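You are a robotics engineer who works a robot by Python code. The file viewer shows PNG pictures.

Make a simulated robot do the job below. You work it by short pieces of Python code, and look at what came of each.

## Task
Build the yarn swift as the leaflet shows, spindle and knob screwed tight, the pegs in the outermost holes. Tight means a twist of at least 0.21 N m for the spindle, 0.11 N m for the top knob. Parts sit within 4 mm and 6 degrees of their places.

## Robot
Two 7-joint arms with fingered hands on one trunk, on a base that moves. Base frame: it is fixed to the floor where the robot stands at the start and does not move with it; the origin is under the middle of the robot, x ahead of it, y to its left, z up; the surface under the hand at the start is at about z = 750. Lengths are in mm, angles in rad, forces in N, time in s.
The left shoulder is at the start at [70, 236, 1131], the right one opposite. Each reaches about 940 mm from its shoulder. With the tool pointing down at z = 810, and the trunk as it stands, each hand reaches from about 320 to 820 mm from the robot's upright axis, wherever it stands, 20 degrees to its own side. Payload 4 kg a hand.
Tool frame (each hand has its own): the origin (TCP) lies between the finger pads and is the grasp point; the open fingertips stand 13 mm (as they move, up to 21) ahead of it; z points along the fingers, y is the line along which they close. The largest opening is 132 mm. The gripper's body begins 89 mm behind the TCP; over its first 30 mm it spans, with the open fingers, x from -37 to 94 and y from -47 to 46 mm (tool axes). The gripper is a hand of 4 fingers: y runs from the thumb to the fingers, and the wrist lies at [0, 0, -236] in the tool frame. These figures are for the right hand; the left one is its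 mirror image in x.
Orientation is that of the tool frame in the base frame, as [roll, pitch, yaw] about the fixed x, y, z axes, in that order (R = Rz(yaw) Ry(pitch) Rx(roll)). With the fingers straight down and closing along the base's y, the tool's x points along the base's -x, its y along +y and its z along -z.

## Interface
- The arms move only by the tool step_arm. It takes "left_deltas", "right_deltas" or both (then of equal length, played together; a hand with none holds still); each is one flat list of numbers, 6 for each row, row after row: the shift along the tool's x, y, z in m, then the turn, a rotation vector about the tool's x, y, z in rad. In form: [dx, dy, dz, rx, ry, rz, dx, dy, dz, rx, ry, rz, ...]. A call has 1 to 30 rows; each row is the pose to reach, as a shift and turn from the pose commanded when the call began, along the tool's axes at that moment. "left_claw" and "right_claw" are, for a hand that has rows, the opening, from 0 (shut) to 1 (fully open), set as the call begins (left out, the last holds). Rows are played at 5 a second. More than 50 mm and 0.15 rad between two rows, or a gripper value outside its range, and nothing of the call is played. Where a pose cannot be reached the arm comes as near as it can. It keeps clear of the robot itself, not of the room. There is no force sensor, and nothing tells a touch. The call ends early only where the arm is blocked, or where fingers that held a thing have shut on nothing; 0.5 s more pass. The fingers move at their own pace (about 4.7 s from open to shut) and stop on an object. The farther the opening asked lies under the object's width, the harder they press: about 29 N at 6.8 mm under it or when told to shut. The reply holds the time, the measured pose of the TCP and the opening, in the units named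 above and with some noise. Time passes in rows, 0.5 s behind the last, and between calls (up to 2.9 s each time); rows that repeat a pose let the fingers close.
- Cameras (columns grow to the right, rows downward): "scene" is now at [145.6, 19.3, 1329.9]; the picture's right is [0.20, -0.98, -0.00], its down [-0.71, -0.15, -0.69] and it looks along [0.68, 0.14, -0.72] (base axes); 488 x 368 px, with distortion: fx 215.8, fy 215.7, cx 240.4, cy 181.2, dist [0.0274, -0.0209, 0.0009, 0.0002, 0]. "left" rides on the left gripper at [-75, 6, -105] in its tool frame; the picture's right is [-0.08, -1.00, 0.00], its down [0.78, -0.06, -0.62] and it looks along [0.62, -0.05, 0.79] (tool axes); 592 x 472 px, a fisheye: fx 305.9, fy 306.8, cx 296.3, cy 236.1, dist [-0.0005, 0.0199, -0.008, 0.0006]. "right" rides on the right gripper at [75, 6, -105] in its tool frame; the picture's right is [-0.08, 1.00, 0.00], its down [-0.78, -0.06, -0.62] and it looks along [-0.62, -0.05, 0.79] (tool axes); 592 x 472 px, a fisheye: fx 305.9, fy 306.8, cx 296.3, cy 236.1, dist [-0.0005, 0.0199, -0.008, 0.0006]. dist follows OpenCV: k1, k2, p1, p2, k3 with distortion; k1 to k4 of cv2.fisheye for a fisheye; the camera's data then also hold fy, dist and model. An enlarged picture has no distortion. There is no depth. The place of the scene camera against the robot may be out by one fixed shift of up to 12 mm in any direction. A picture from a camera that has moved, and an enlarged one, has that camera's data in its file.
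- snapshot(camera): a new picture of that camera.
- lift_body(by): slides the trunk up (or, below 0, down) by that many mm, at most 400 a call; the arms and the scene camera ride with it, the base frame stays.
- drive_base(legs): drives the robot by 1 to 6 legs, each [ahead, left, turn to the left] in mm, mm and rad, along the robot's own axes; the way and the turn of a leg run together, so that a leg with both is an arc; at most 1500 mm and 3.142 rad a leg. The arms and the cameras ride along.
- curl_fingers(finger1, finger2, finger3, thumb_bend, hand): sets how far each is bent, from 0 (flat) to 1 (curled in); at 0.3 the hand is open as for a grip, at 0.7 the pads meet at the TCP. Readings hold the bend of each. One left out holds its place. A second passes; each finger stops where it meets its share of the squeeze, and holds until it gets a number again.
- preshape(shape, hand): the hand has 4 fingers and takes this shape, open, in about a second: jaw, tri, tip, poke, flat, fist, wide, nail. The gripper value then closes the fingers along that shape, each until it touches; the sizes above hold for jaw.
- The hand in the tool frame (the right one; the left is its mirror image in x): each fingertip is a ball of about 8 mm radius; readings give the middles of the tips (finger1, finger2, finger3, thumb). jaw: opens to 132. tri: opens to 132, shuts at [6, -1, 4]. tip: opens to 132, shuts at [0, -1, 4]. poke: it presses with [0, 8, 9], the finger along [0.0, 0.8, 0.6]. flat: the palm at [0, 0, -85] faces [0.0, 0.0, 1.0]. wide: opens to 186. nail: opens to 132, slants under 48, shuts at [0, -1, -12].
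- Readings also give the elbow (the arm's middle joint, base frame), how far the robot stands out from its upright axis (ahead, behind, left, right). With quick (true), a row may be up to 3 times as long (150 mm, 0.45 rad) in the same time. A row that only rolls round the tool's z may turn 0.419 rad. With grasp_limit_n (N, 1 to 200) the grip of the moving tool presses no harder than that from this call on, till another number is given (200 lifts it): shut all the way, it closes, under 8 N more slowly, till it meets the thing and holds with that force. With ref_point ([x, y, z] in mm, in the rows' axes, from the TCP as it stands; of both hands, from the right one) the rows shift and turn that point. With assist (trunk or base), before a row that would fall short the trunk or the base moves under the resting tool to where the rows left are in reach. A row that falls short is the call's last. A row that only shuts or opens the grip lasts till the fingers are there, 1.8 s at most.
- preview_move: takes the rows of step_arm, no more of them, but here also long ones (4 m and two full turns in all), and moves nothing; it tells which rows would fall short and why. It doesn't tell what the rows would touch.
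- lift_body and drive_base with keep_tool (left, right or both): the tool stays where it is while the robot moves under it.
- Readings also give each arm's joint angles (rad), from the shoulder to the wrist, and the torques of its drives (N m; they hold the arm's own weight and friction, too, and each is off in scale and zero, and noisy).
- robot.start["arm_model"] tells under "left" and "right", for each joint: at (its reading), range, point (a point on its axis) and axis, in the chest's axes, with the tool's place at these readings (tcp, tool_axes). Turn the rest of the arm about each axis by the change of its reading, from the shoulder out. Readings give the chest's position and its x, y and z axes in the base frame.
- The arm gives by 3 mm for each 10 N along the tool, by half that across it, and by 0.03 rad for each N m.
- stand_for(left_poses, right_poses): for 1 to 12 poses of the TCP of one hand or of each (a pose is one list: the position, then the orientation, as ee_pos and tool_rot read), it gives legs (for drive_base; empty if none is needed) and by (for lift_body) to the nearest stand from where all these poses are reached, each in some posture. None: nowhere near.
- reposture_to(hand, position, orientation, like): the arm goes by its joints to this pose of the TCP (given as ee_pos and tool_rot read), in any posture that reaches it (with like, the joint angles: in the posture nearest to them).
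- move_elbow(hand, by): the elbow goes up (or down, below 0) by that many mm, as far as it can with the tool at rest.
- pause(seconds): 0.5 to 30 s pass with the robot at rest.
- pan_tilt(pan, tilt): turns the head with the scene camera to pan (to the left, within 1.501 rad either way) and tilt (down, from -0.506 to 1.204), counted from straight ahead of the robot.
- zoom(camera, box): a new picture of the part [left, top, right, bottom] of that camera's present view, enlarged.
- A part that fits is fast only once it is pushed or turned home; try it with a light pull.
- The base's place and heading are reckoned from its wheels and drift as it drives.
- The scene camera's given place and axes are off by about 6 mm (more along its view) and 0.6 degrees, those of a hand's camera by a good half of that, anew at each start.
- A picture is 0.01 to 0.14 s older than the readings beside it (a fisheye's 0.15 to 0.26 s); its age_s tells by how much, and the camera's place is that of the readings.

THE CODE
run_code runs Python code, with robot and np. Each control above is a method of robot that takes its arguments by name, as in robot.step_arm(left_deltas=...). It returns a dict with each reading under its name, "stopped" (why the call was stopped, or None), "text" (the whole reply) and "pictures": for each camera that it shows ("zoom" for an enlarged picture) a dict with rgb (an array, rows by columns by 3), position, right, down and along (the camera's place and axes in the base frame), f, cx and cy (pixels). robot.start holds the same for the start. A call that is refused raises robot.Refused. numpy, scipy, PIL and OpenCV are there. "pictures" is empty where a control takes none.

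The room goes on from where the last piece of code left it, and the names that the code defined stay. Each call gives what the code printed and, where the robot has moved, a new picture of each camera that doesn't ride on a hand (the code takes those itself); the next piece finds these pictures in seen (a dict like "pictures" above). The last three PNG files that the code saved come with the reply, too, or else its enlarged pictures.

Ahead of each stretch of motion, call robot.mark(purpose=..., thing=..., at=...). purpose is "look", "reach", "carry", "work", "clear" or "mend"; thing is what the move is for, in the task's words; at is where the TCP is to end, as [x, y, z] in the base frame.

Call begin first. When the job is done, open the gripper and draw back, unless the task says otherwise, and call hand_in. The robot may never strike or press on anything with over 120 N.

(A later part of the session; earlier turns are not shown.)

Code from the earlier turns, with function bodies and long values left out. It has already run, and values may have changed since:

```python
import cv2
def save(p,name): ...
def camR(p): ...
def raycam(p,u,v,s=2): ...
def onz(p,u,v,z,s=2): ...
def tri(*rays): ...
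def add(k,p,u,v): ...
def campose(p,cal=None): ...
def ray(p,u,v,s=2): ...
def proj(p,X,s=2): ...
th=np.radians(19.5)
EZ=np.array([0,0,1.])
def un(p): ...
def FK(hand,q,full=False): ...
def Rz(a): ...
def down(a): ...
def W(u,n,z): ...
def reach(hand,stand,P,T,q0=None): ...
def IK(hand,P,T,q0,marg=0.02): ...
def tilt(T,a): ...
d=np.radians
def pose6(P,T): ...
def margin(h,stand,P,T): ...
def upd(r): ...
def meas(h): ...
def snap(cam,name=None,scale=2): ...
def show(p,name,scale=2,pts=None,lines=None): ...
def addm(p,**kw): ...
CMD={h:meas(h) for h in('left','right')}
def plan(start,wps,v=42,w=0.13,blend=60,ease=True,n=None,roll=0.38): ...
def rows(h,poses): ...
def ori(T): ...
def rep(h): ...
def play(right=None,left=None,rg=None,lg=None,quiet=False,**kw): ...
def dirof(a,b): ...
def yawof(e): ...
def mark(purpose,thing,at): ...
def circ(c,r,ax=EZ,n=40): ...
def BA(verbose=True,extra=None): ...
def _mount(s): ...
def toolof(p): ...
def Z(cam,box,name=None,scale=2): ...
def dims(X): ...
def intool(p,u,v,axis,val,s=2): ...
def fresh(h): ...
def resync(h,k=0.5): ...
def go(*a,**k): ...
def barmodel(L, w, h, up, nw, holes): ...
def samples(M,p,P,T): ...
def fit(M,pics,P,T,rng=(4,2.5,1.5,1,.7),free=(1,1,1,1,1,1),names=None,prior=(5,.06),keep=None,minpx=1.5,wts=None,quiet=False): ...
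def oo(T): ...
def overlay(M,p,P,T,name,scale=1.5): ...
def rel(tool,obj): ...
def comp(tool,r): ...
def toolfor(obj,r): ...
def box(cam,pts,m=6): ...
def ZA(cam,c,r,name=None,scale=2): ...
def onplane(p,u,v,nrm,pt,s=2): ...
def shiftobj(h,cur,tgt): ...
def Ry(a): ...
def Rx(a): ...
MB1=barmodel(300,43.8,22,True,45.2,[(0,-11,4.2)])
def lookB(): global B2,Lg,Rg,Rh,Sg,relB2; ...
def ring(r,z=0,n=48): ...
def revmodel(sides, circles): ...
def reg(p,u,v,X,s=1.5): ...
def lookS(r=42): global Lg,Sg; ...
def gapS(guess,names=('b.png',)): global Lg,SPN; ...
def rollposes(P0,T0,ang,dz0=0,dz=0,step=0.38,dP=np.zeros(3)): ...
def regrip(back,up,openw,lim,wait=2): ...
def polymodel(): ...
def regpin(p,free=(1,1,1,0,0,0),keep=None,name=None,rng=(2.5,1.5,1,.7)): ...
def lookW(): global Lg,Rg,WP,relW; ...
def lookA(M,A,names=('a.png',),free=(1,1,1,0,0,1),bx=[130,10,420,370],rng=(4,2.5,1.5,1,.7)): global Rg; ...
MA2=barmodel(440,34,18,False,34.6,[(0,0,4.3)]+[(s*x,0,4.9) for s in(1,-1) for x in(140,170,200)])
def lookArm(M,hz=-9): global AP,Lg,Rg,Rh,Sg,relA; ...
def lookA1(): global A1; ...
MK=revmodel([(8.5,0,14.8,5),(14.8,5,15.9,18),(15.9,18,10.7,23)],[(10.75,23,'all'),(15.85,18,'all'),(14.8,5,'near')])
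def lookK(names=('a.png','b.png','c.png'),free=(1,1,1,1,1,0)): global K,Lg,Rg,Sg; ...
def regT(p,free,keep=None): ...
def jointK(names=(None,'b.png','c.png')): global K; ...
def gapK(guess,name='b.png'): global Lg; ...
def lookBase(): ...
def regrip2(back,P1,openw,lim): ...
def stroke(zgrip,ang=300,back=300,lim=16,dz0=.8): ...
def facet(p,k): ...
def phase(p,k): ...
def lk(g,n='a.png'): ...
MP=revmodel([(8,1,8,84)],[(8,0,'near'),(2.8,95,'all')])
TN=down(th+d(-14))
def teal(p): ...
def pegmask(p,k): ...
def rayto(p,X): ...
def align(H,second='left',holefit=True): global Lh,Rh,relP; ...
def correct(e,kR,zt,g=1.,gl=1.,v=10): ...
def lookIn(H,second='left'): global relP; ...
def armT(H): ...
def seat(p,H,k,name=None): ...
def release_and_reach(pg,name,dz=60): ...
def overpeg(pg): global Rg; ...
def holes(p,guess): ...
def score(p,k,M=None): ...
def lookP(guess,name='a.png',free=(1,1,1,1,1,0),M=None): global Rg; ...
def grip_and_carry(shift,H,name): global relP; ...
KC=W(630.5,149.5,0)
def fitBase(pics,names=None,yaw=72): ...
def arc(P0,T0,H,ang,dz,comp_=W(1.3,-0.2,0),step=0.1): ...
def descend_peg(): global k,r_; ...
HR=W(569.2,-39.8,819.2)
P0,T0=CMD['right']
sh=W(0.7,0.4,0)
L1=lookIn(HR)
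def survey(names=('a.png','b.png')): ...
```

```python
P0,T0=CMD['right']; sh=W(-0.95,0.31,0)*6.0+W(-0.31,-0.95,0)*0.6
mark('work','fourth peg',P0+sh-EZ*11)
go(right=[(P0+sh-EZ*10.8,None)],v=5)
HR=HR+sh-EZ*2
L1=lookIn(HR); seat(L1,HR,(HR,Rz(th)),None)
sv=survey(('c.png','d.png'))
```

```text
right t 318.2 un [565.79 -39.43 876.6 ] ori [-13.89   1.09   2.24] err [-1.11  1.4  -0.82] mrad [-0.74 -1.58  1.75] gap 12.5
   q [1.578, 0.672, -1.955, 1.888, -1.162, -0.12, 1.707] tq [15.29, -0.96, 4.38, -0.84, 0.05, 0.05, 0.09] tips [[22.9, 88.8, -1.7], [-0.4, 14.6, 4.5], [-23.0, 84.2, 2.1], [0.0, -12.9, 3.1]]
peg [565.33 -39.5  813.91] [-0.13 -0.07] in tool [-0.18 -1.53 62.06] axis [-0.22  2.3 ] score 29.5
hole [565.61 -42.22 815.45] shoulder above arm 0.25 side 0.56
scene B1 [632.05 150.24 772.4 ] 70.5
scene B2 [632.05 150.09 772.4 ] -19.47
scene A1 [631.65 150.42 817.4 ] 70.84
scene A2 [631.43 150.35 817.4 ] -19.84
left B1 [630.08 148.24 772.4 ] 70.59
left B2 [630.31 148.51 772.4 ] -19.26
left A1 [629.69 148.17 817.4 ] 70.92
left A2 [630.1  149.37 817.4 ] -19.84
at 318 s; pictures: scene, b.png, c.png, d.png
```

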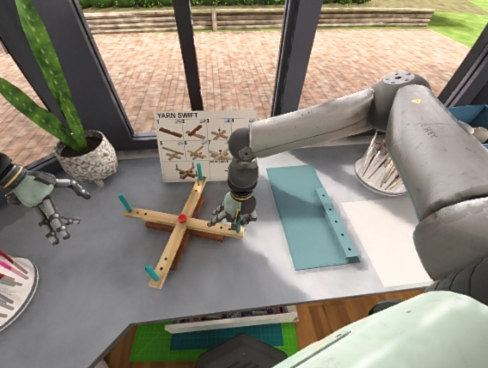

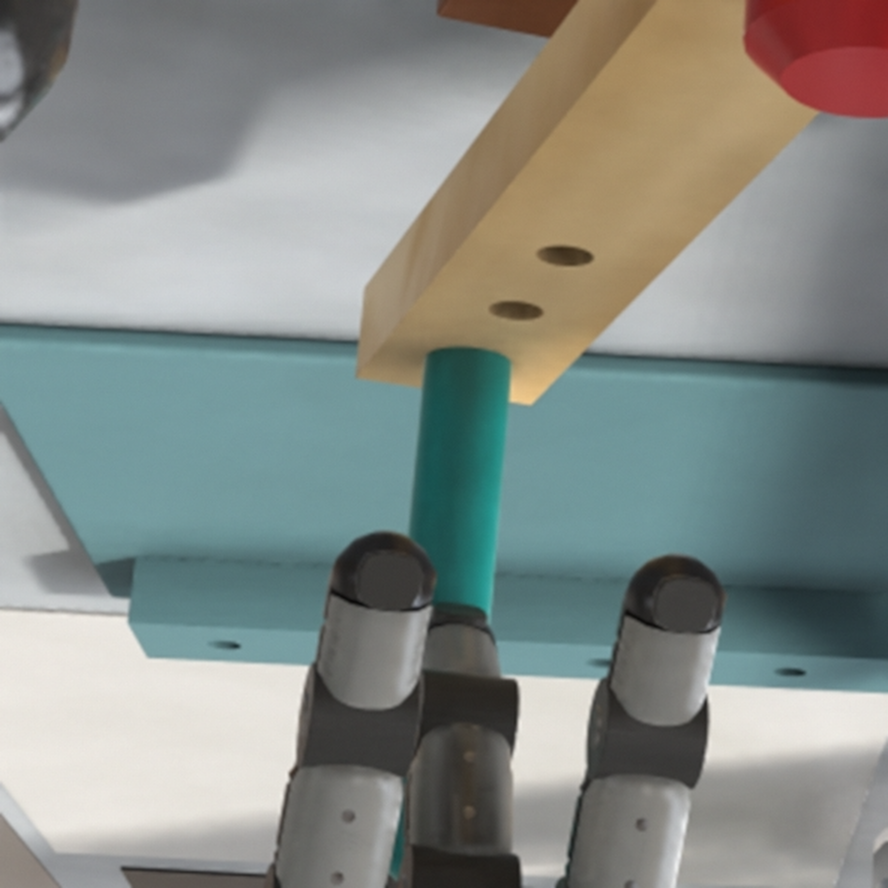

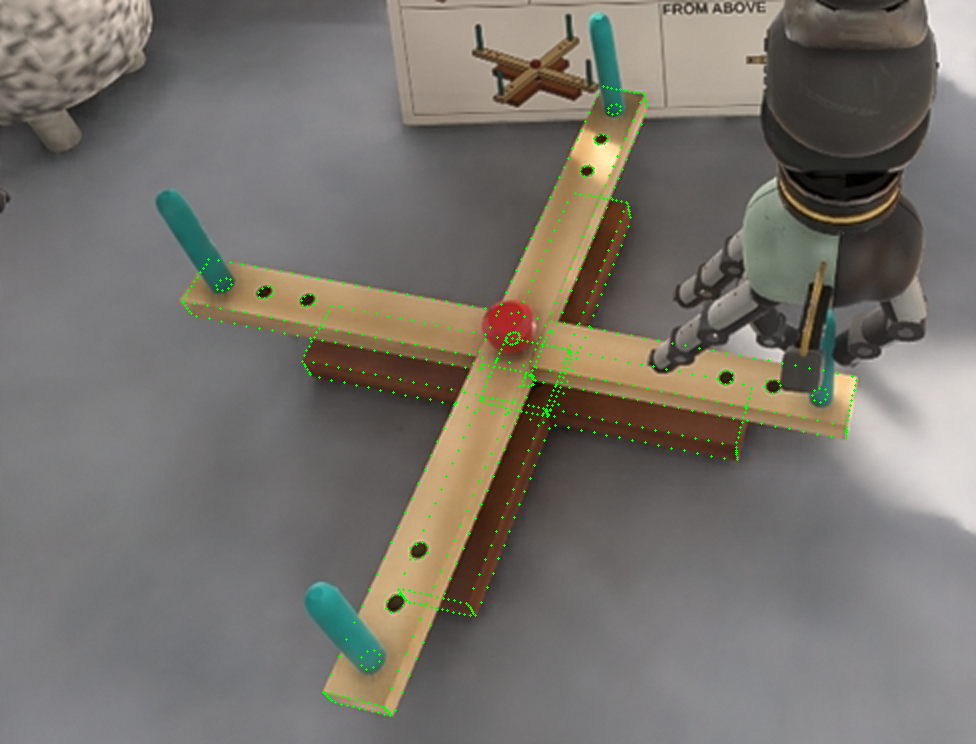

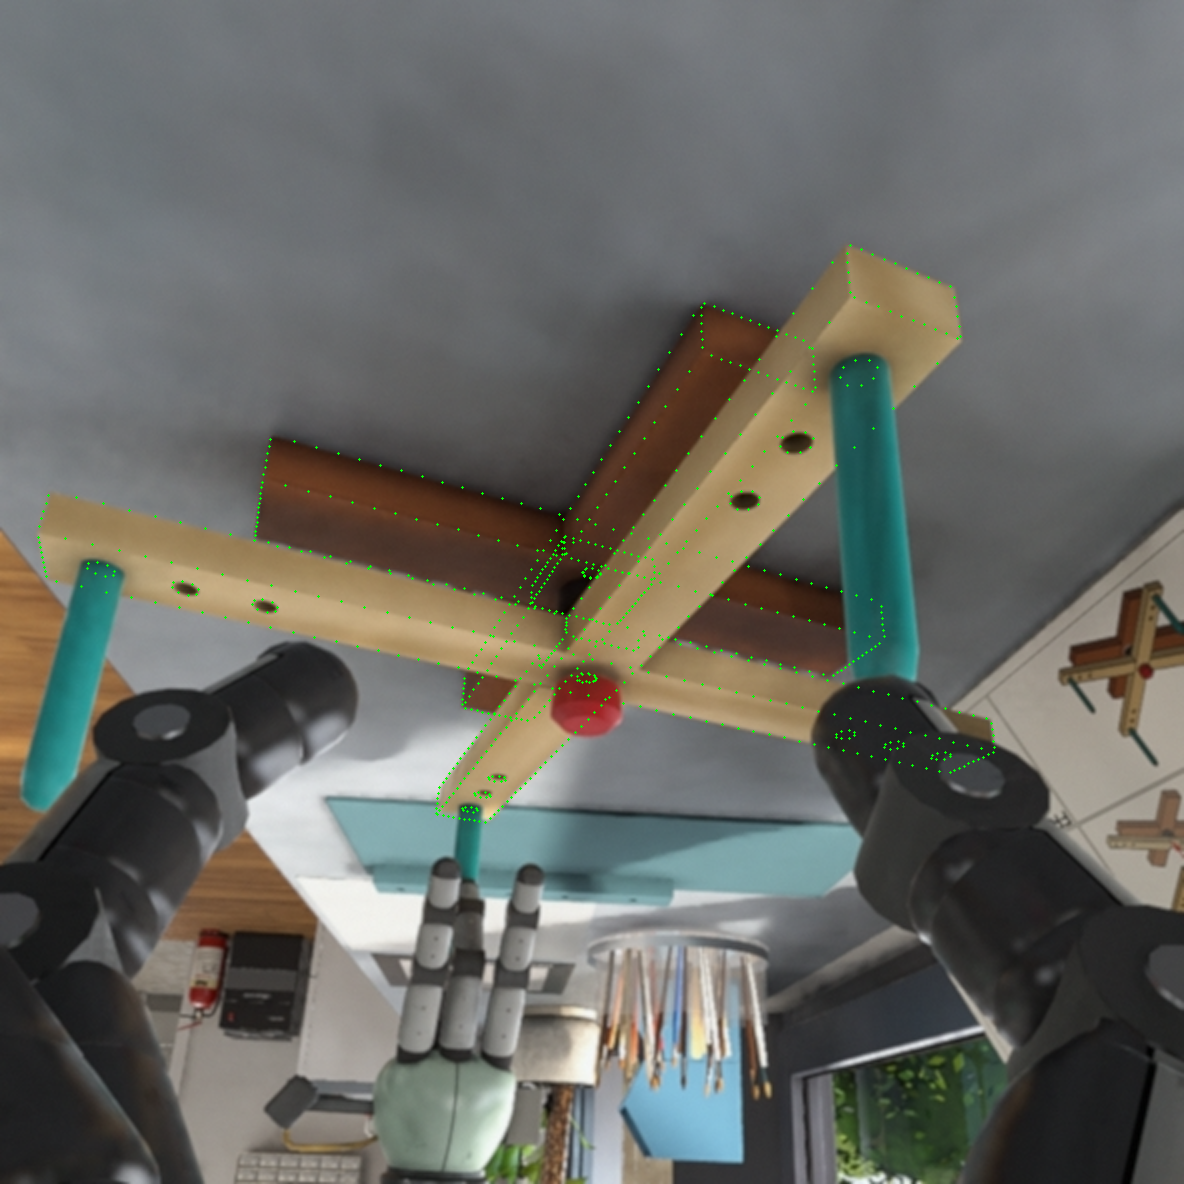

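```python
P0,T0=CMD['right']; Pe=W(545,-210,985)
PL,TL=CMD['left']; PLe=W(575,455,1010)
pr=plan((P0,T0),[(P0+EZ*80,None),(Pe,TN)],v=42,blend=22)
pl=plan((PL,TL),[(PLe,None)],n=len(pr))
t=robot.preview_move(right_deltas=rows('right',pr),left_deltas=rows('left',pl))['text']; print(t[:40])
if t.startswith('every'):
    mark('clear','yarn swift',Pe)
    play(right=[(P0,T0)],rg=40,quiet=True)
    play(right=pr,left=pl,rg=70)
    sv=survey(('c.png','d.png'))
    S_=ZA('scene',KC+EZ*820,280,'a.png',2)
    R_=ZA('right',KC+EZ*820,260,'b.png',1.5)
```

```text
every row is in reach
left fingertips at
right t 322.1 un [ 541.2  -208.94  982.2 ] ori [-13.74  -0.16   0.07] err [-3.8   1.06 -2.8 ] mrad [1.29 2.77 4.6 ] gap 68.3
   q [1.998, 1.166, -2.105, 2.194, -1.36, 0.061, 1.504] tq [10.57, -6.17, 4.15, -1.44, -0.22, 0.14, 0.01] tips [[23.0, 102.1, -11.9], [-0.2, 42.6, 4.9], [-22.4, 101.9, -12.5], [-0.2, -44.0, 2.7]]
left t 322.1 un [ 574.09  454.33 1012.  ] ori [ 88.61  -0.5  -30.02] err [-0.91 -0.67  2.  ] mrad [-0.51 -3.96  3.31] gap 66.4
   q [1.845, 0.62, -2.267, 1.018, -1.127, 0.981, -1.403] tq [32.98, -2.56, 6.42, -4.66, 0.31, 0.18, 0.1] tips [[-23.0, 102.2, -12.4], [0.1, 40.5, 6.7], [23.3, 103.2, -12.5], [-0.5, -43.2, 4.0]]
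scene B1 [631.94 149.95 772.4 ] 70.53
scene B2 [631.92 149.99 772.4 ] -19.48
scene A1 [631.68 150.33 817.4 ] 71.09
scene A2 [631.51 150.3  817.4 ] -19.95
left B1 [629.22 149.58 772.4 ] 70.51
left B2 [628.2  149.51 772.4 ] -19.33
left A1 [629.25 150.3  817.4 ] 71.0
left A2 [628.66 150.47 817.4 ] -19.88
at 322 s; pictures: scene, d.png, a.png, b.png
```

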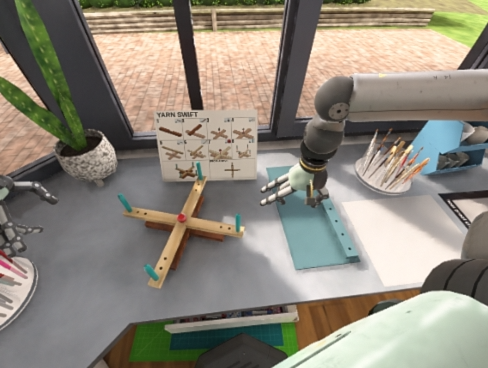

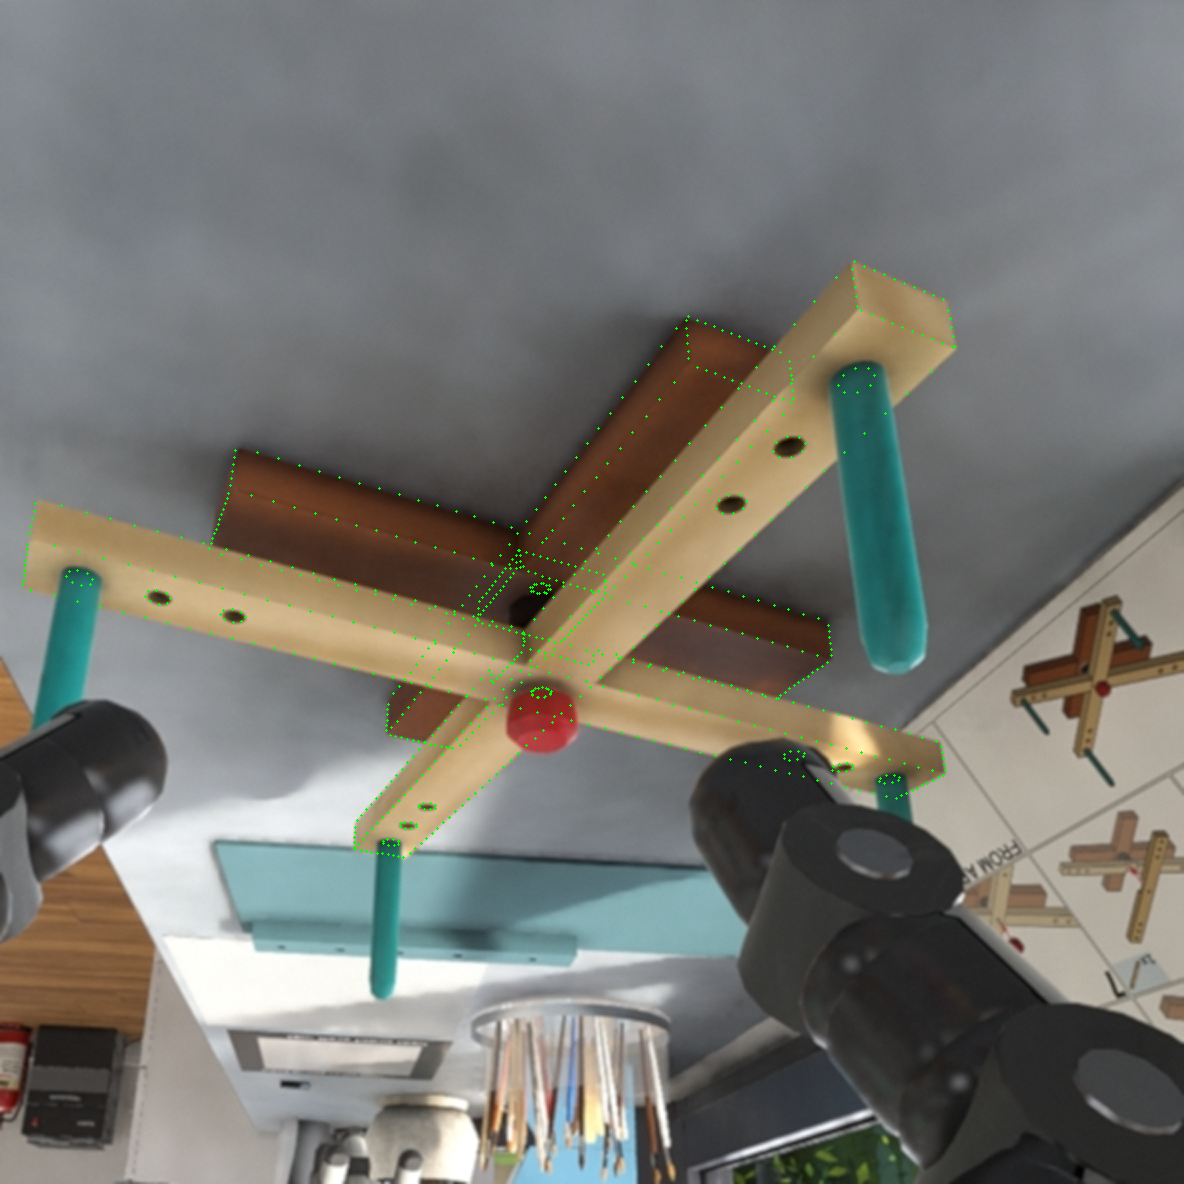

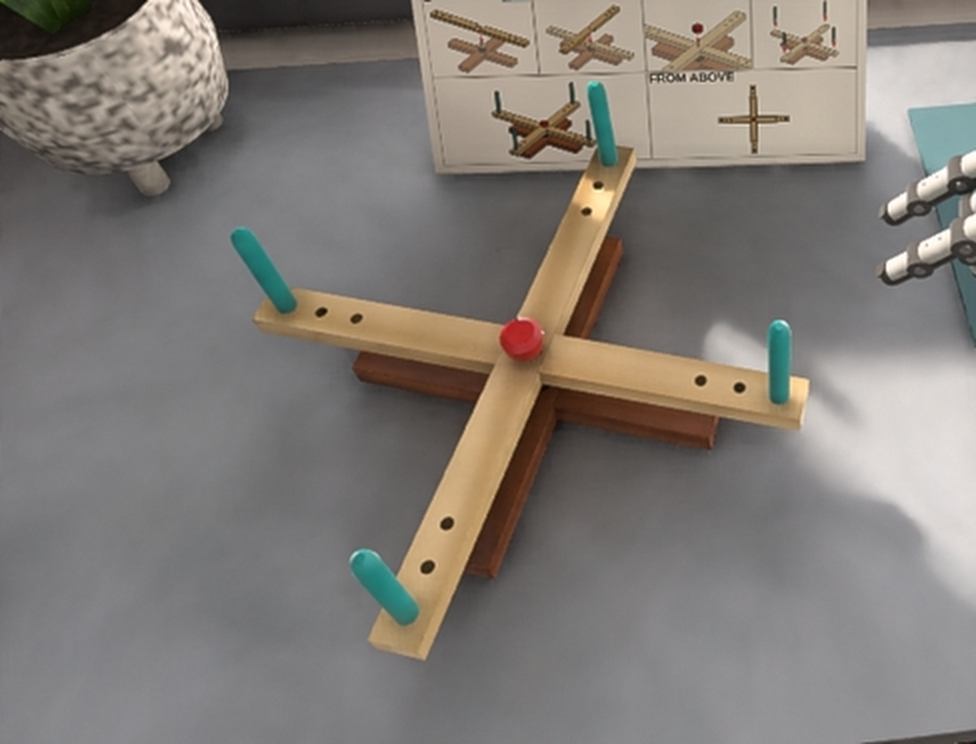

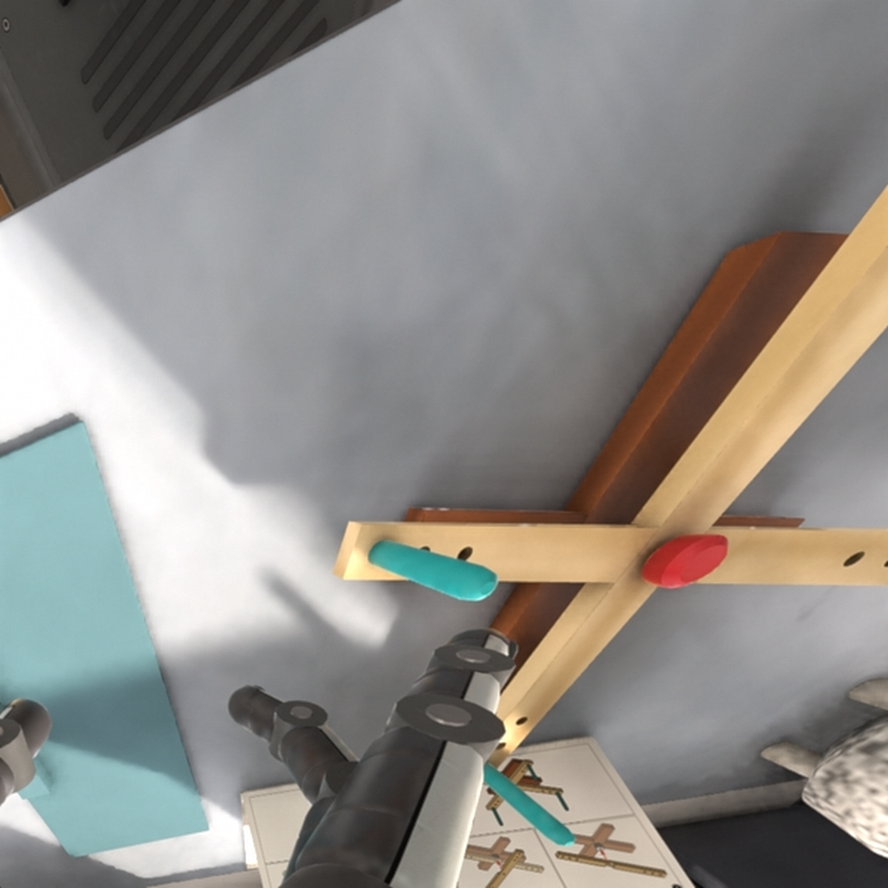

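```python
for nm,a in(('far',-19.9),('left',71.05),('near',160.1),('right',-108.95)):
    H=KC+Rz(th+d(a))@np.array([200,0,0])+EZ*817.4
    ps=[ZA('scene',H+EZ*45,65),ZA('left',H+EZ*40,65)]
    f=fit(MP,ps,H,Rz(th),free=(1,1,1,1,1,0),rng=(3,2,1.5,1),quiet=True)
    print(nm,'off',un(f[0]-H),'lean',oo(f[1])[1:]); seat(ps[1],H,(H,Rz(th)))
ps=[ZA('scene',KC+EZ*815,45,'a.png',2),ZA('left',KC+EZ*815,45,'b.png',1.5)]
f=fit(MK,ps,KC+EZ*819,Rz(th),free=(1,1,1,1,1,0),rng=(3,2,1.5,1))
_=snap('scene','c.png',2)
```

```text
far off [-1.2   0.27 -0.11] lean [1.76 0.12]
hole [817.24  81.69 817.08] shoulder above arm 0.10 side 0.51
left off [-0.12 -0.41  0.84] lean [0.07 0.06]
hole [694.35 339.61 817.69] shoulder above arm 0.30 side 0.02
near off [-2.06 -2.3  -1.63] lean [0.53 0.56]
hole [441.17 218.28 817.76] shoulder above arm -0.29 side 0.36
right off [-1.69  0.78  1.4 ] lean [ 0.1  -0.45]
hole [564.   -40.44 817.57] shoulder above arm 0.04 side 0.32
   scene 137 med res mm 0.54
   left 161 med res mm 0.11
fit [629.65 148.95 818.88] yaw,up.u,up.n [0.   0.31 1.08]
at 322 s; pictures: a.png, b.png, c.png
```

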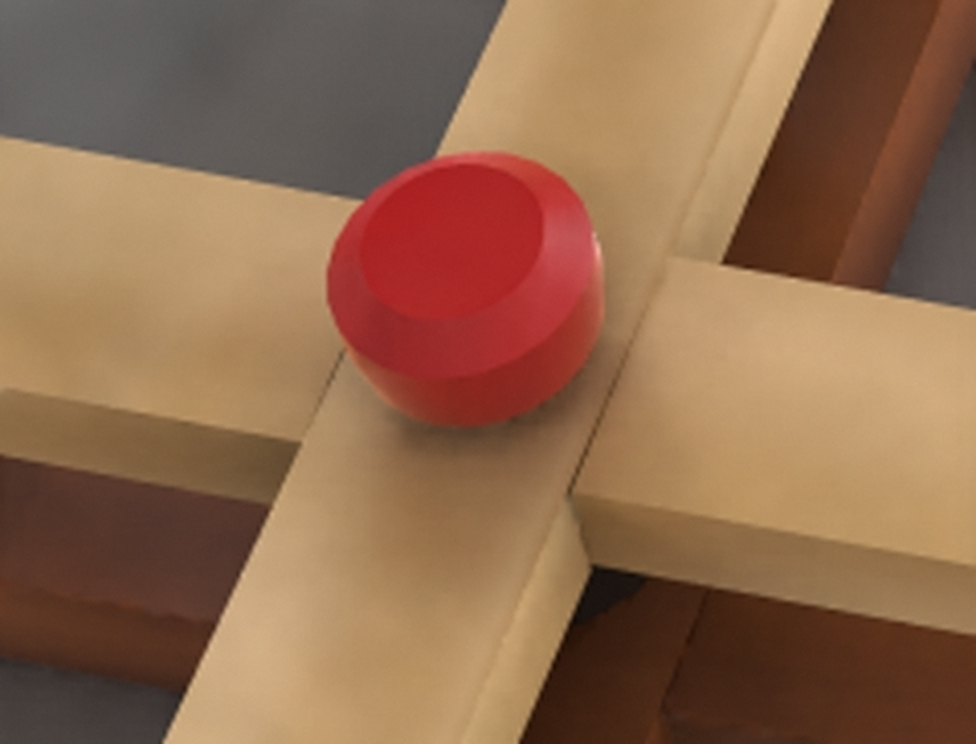

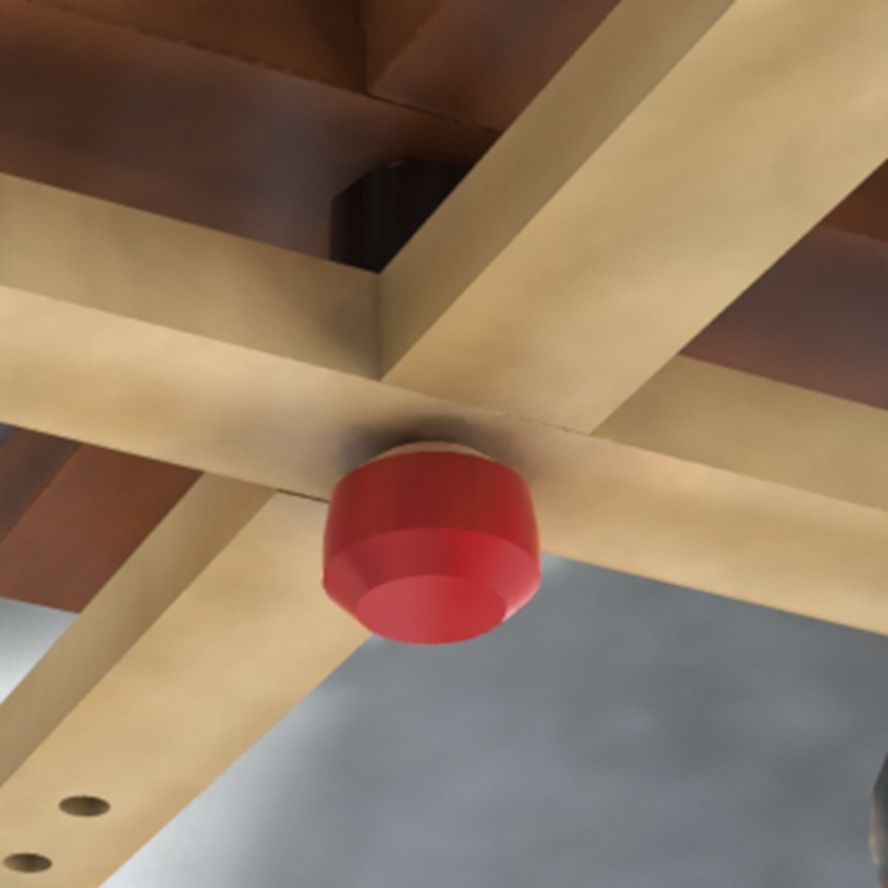

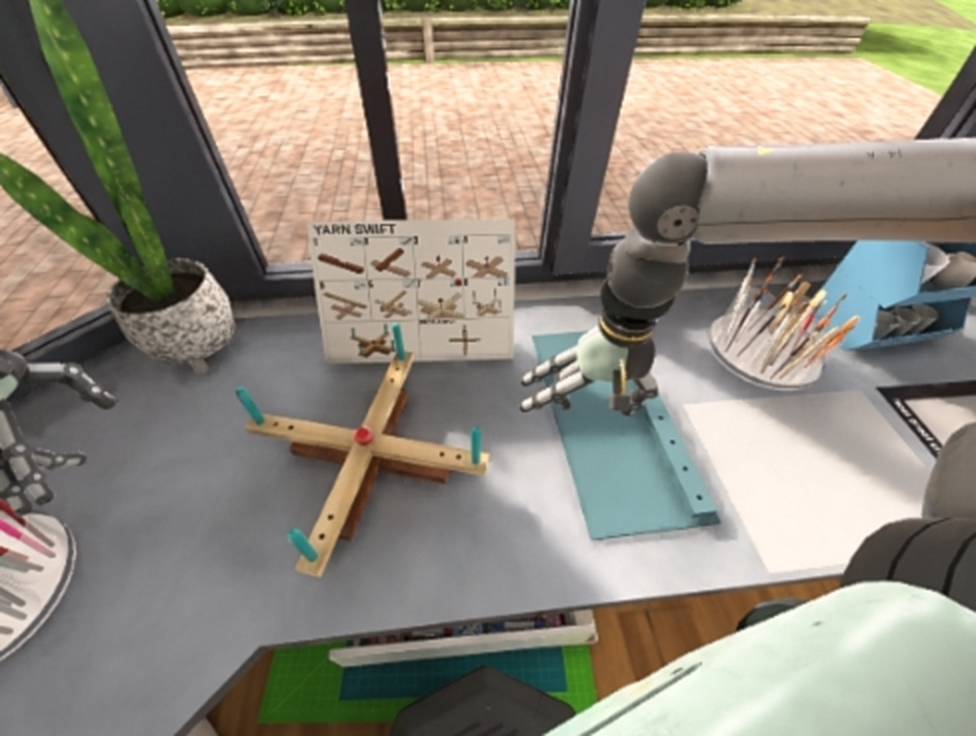

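Request:
hand_in()

```text
Handed in.
```

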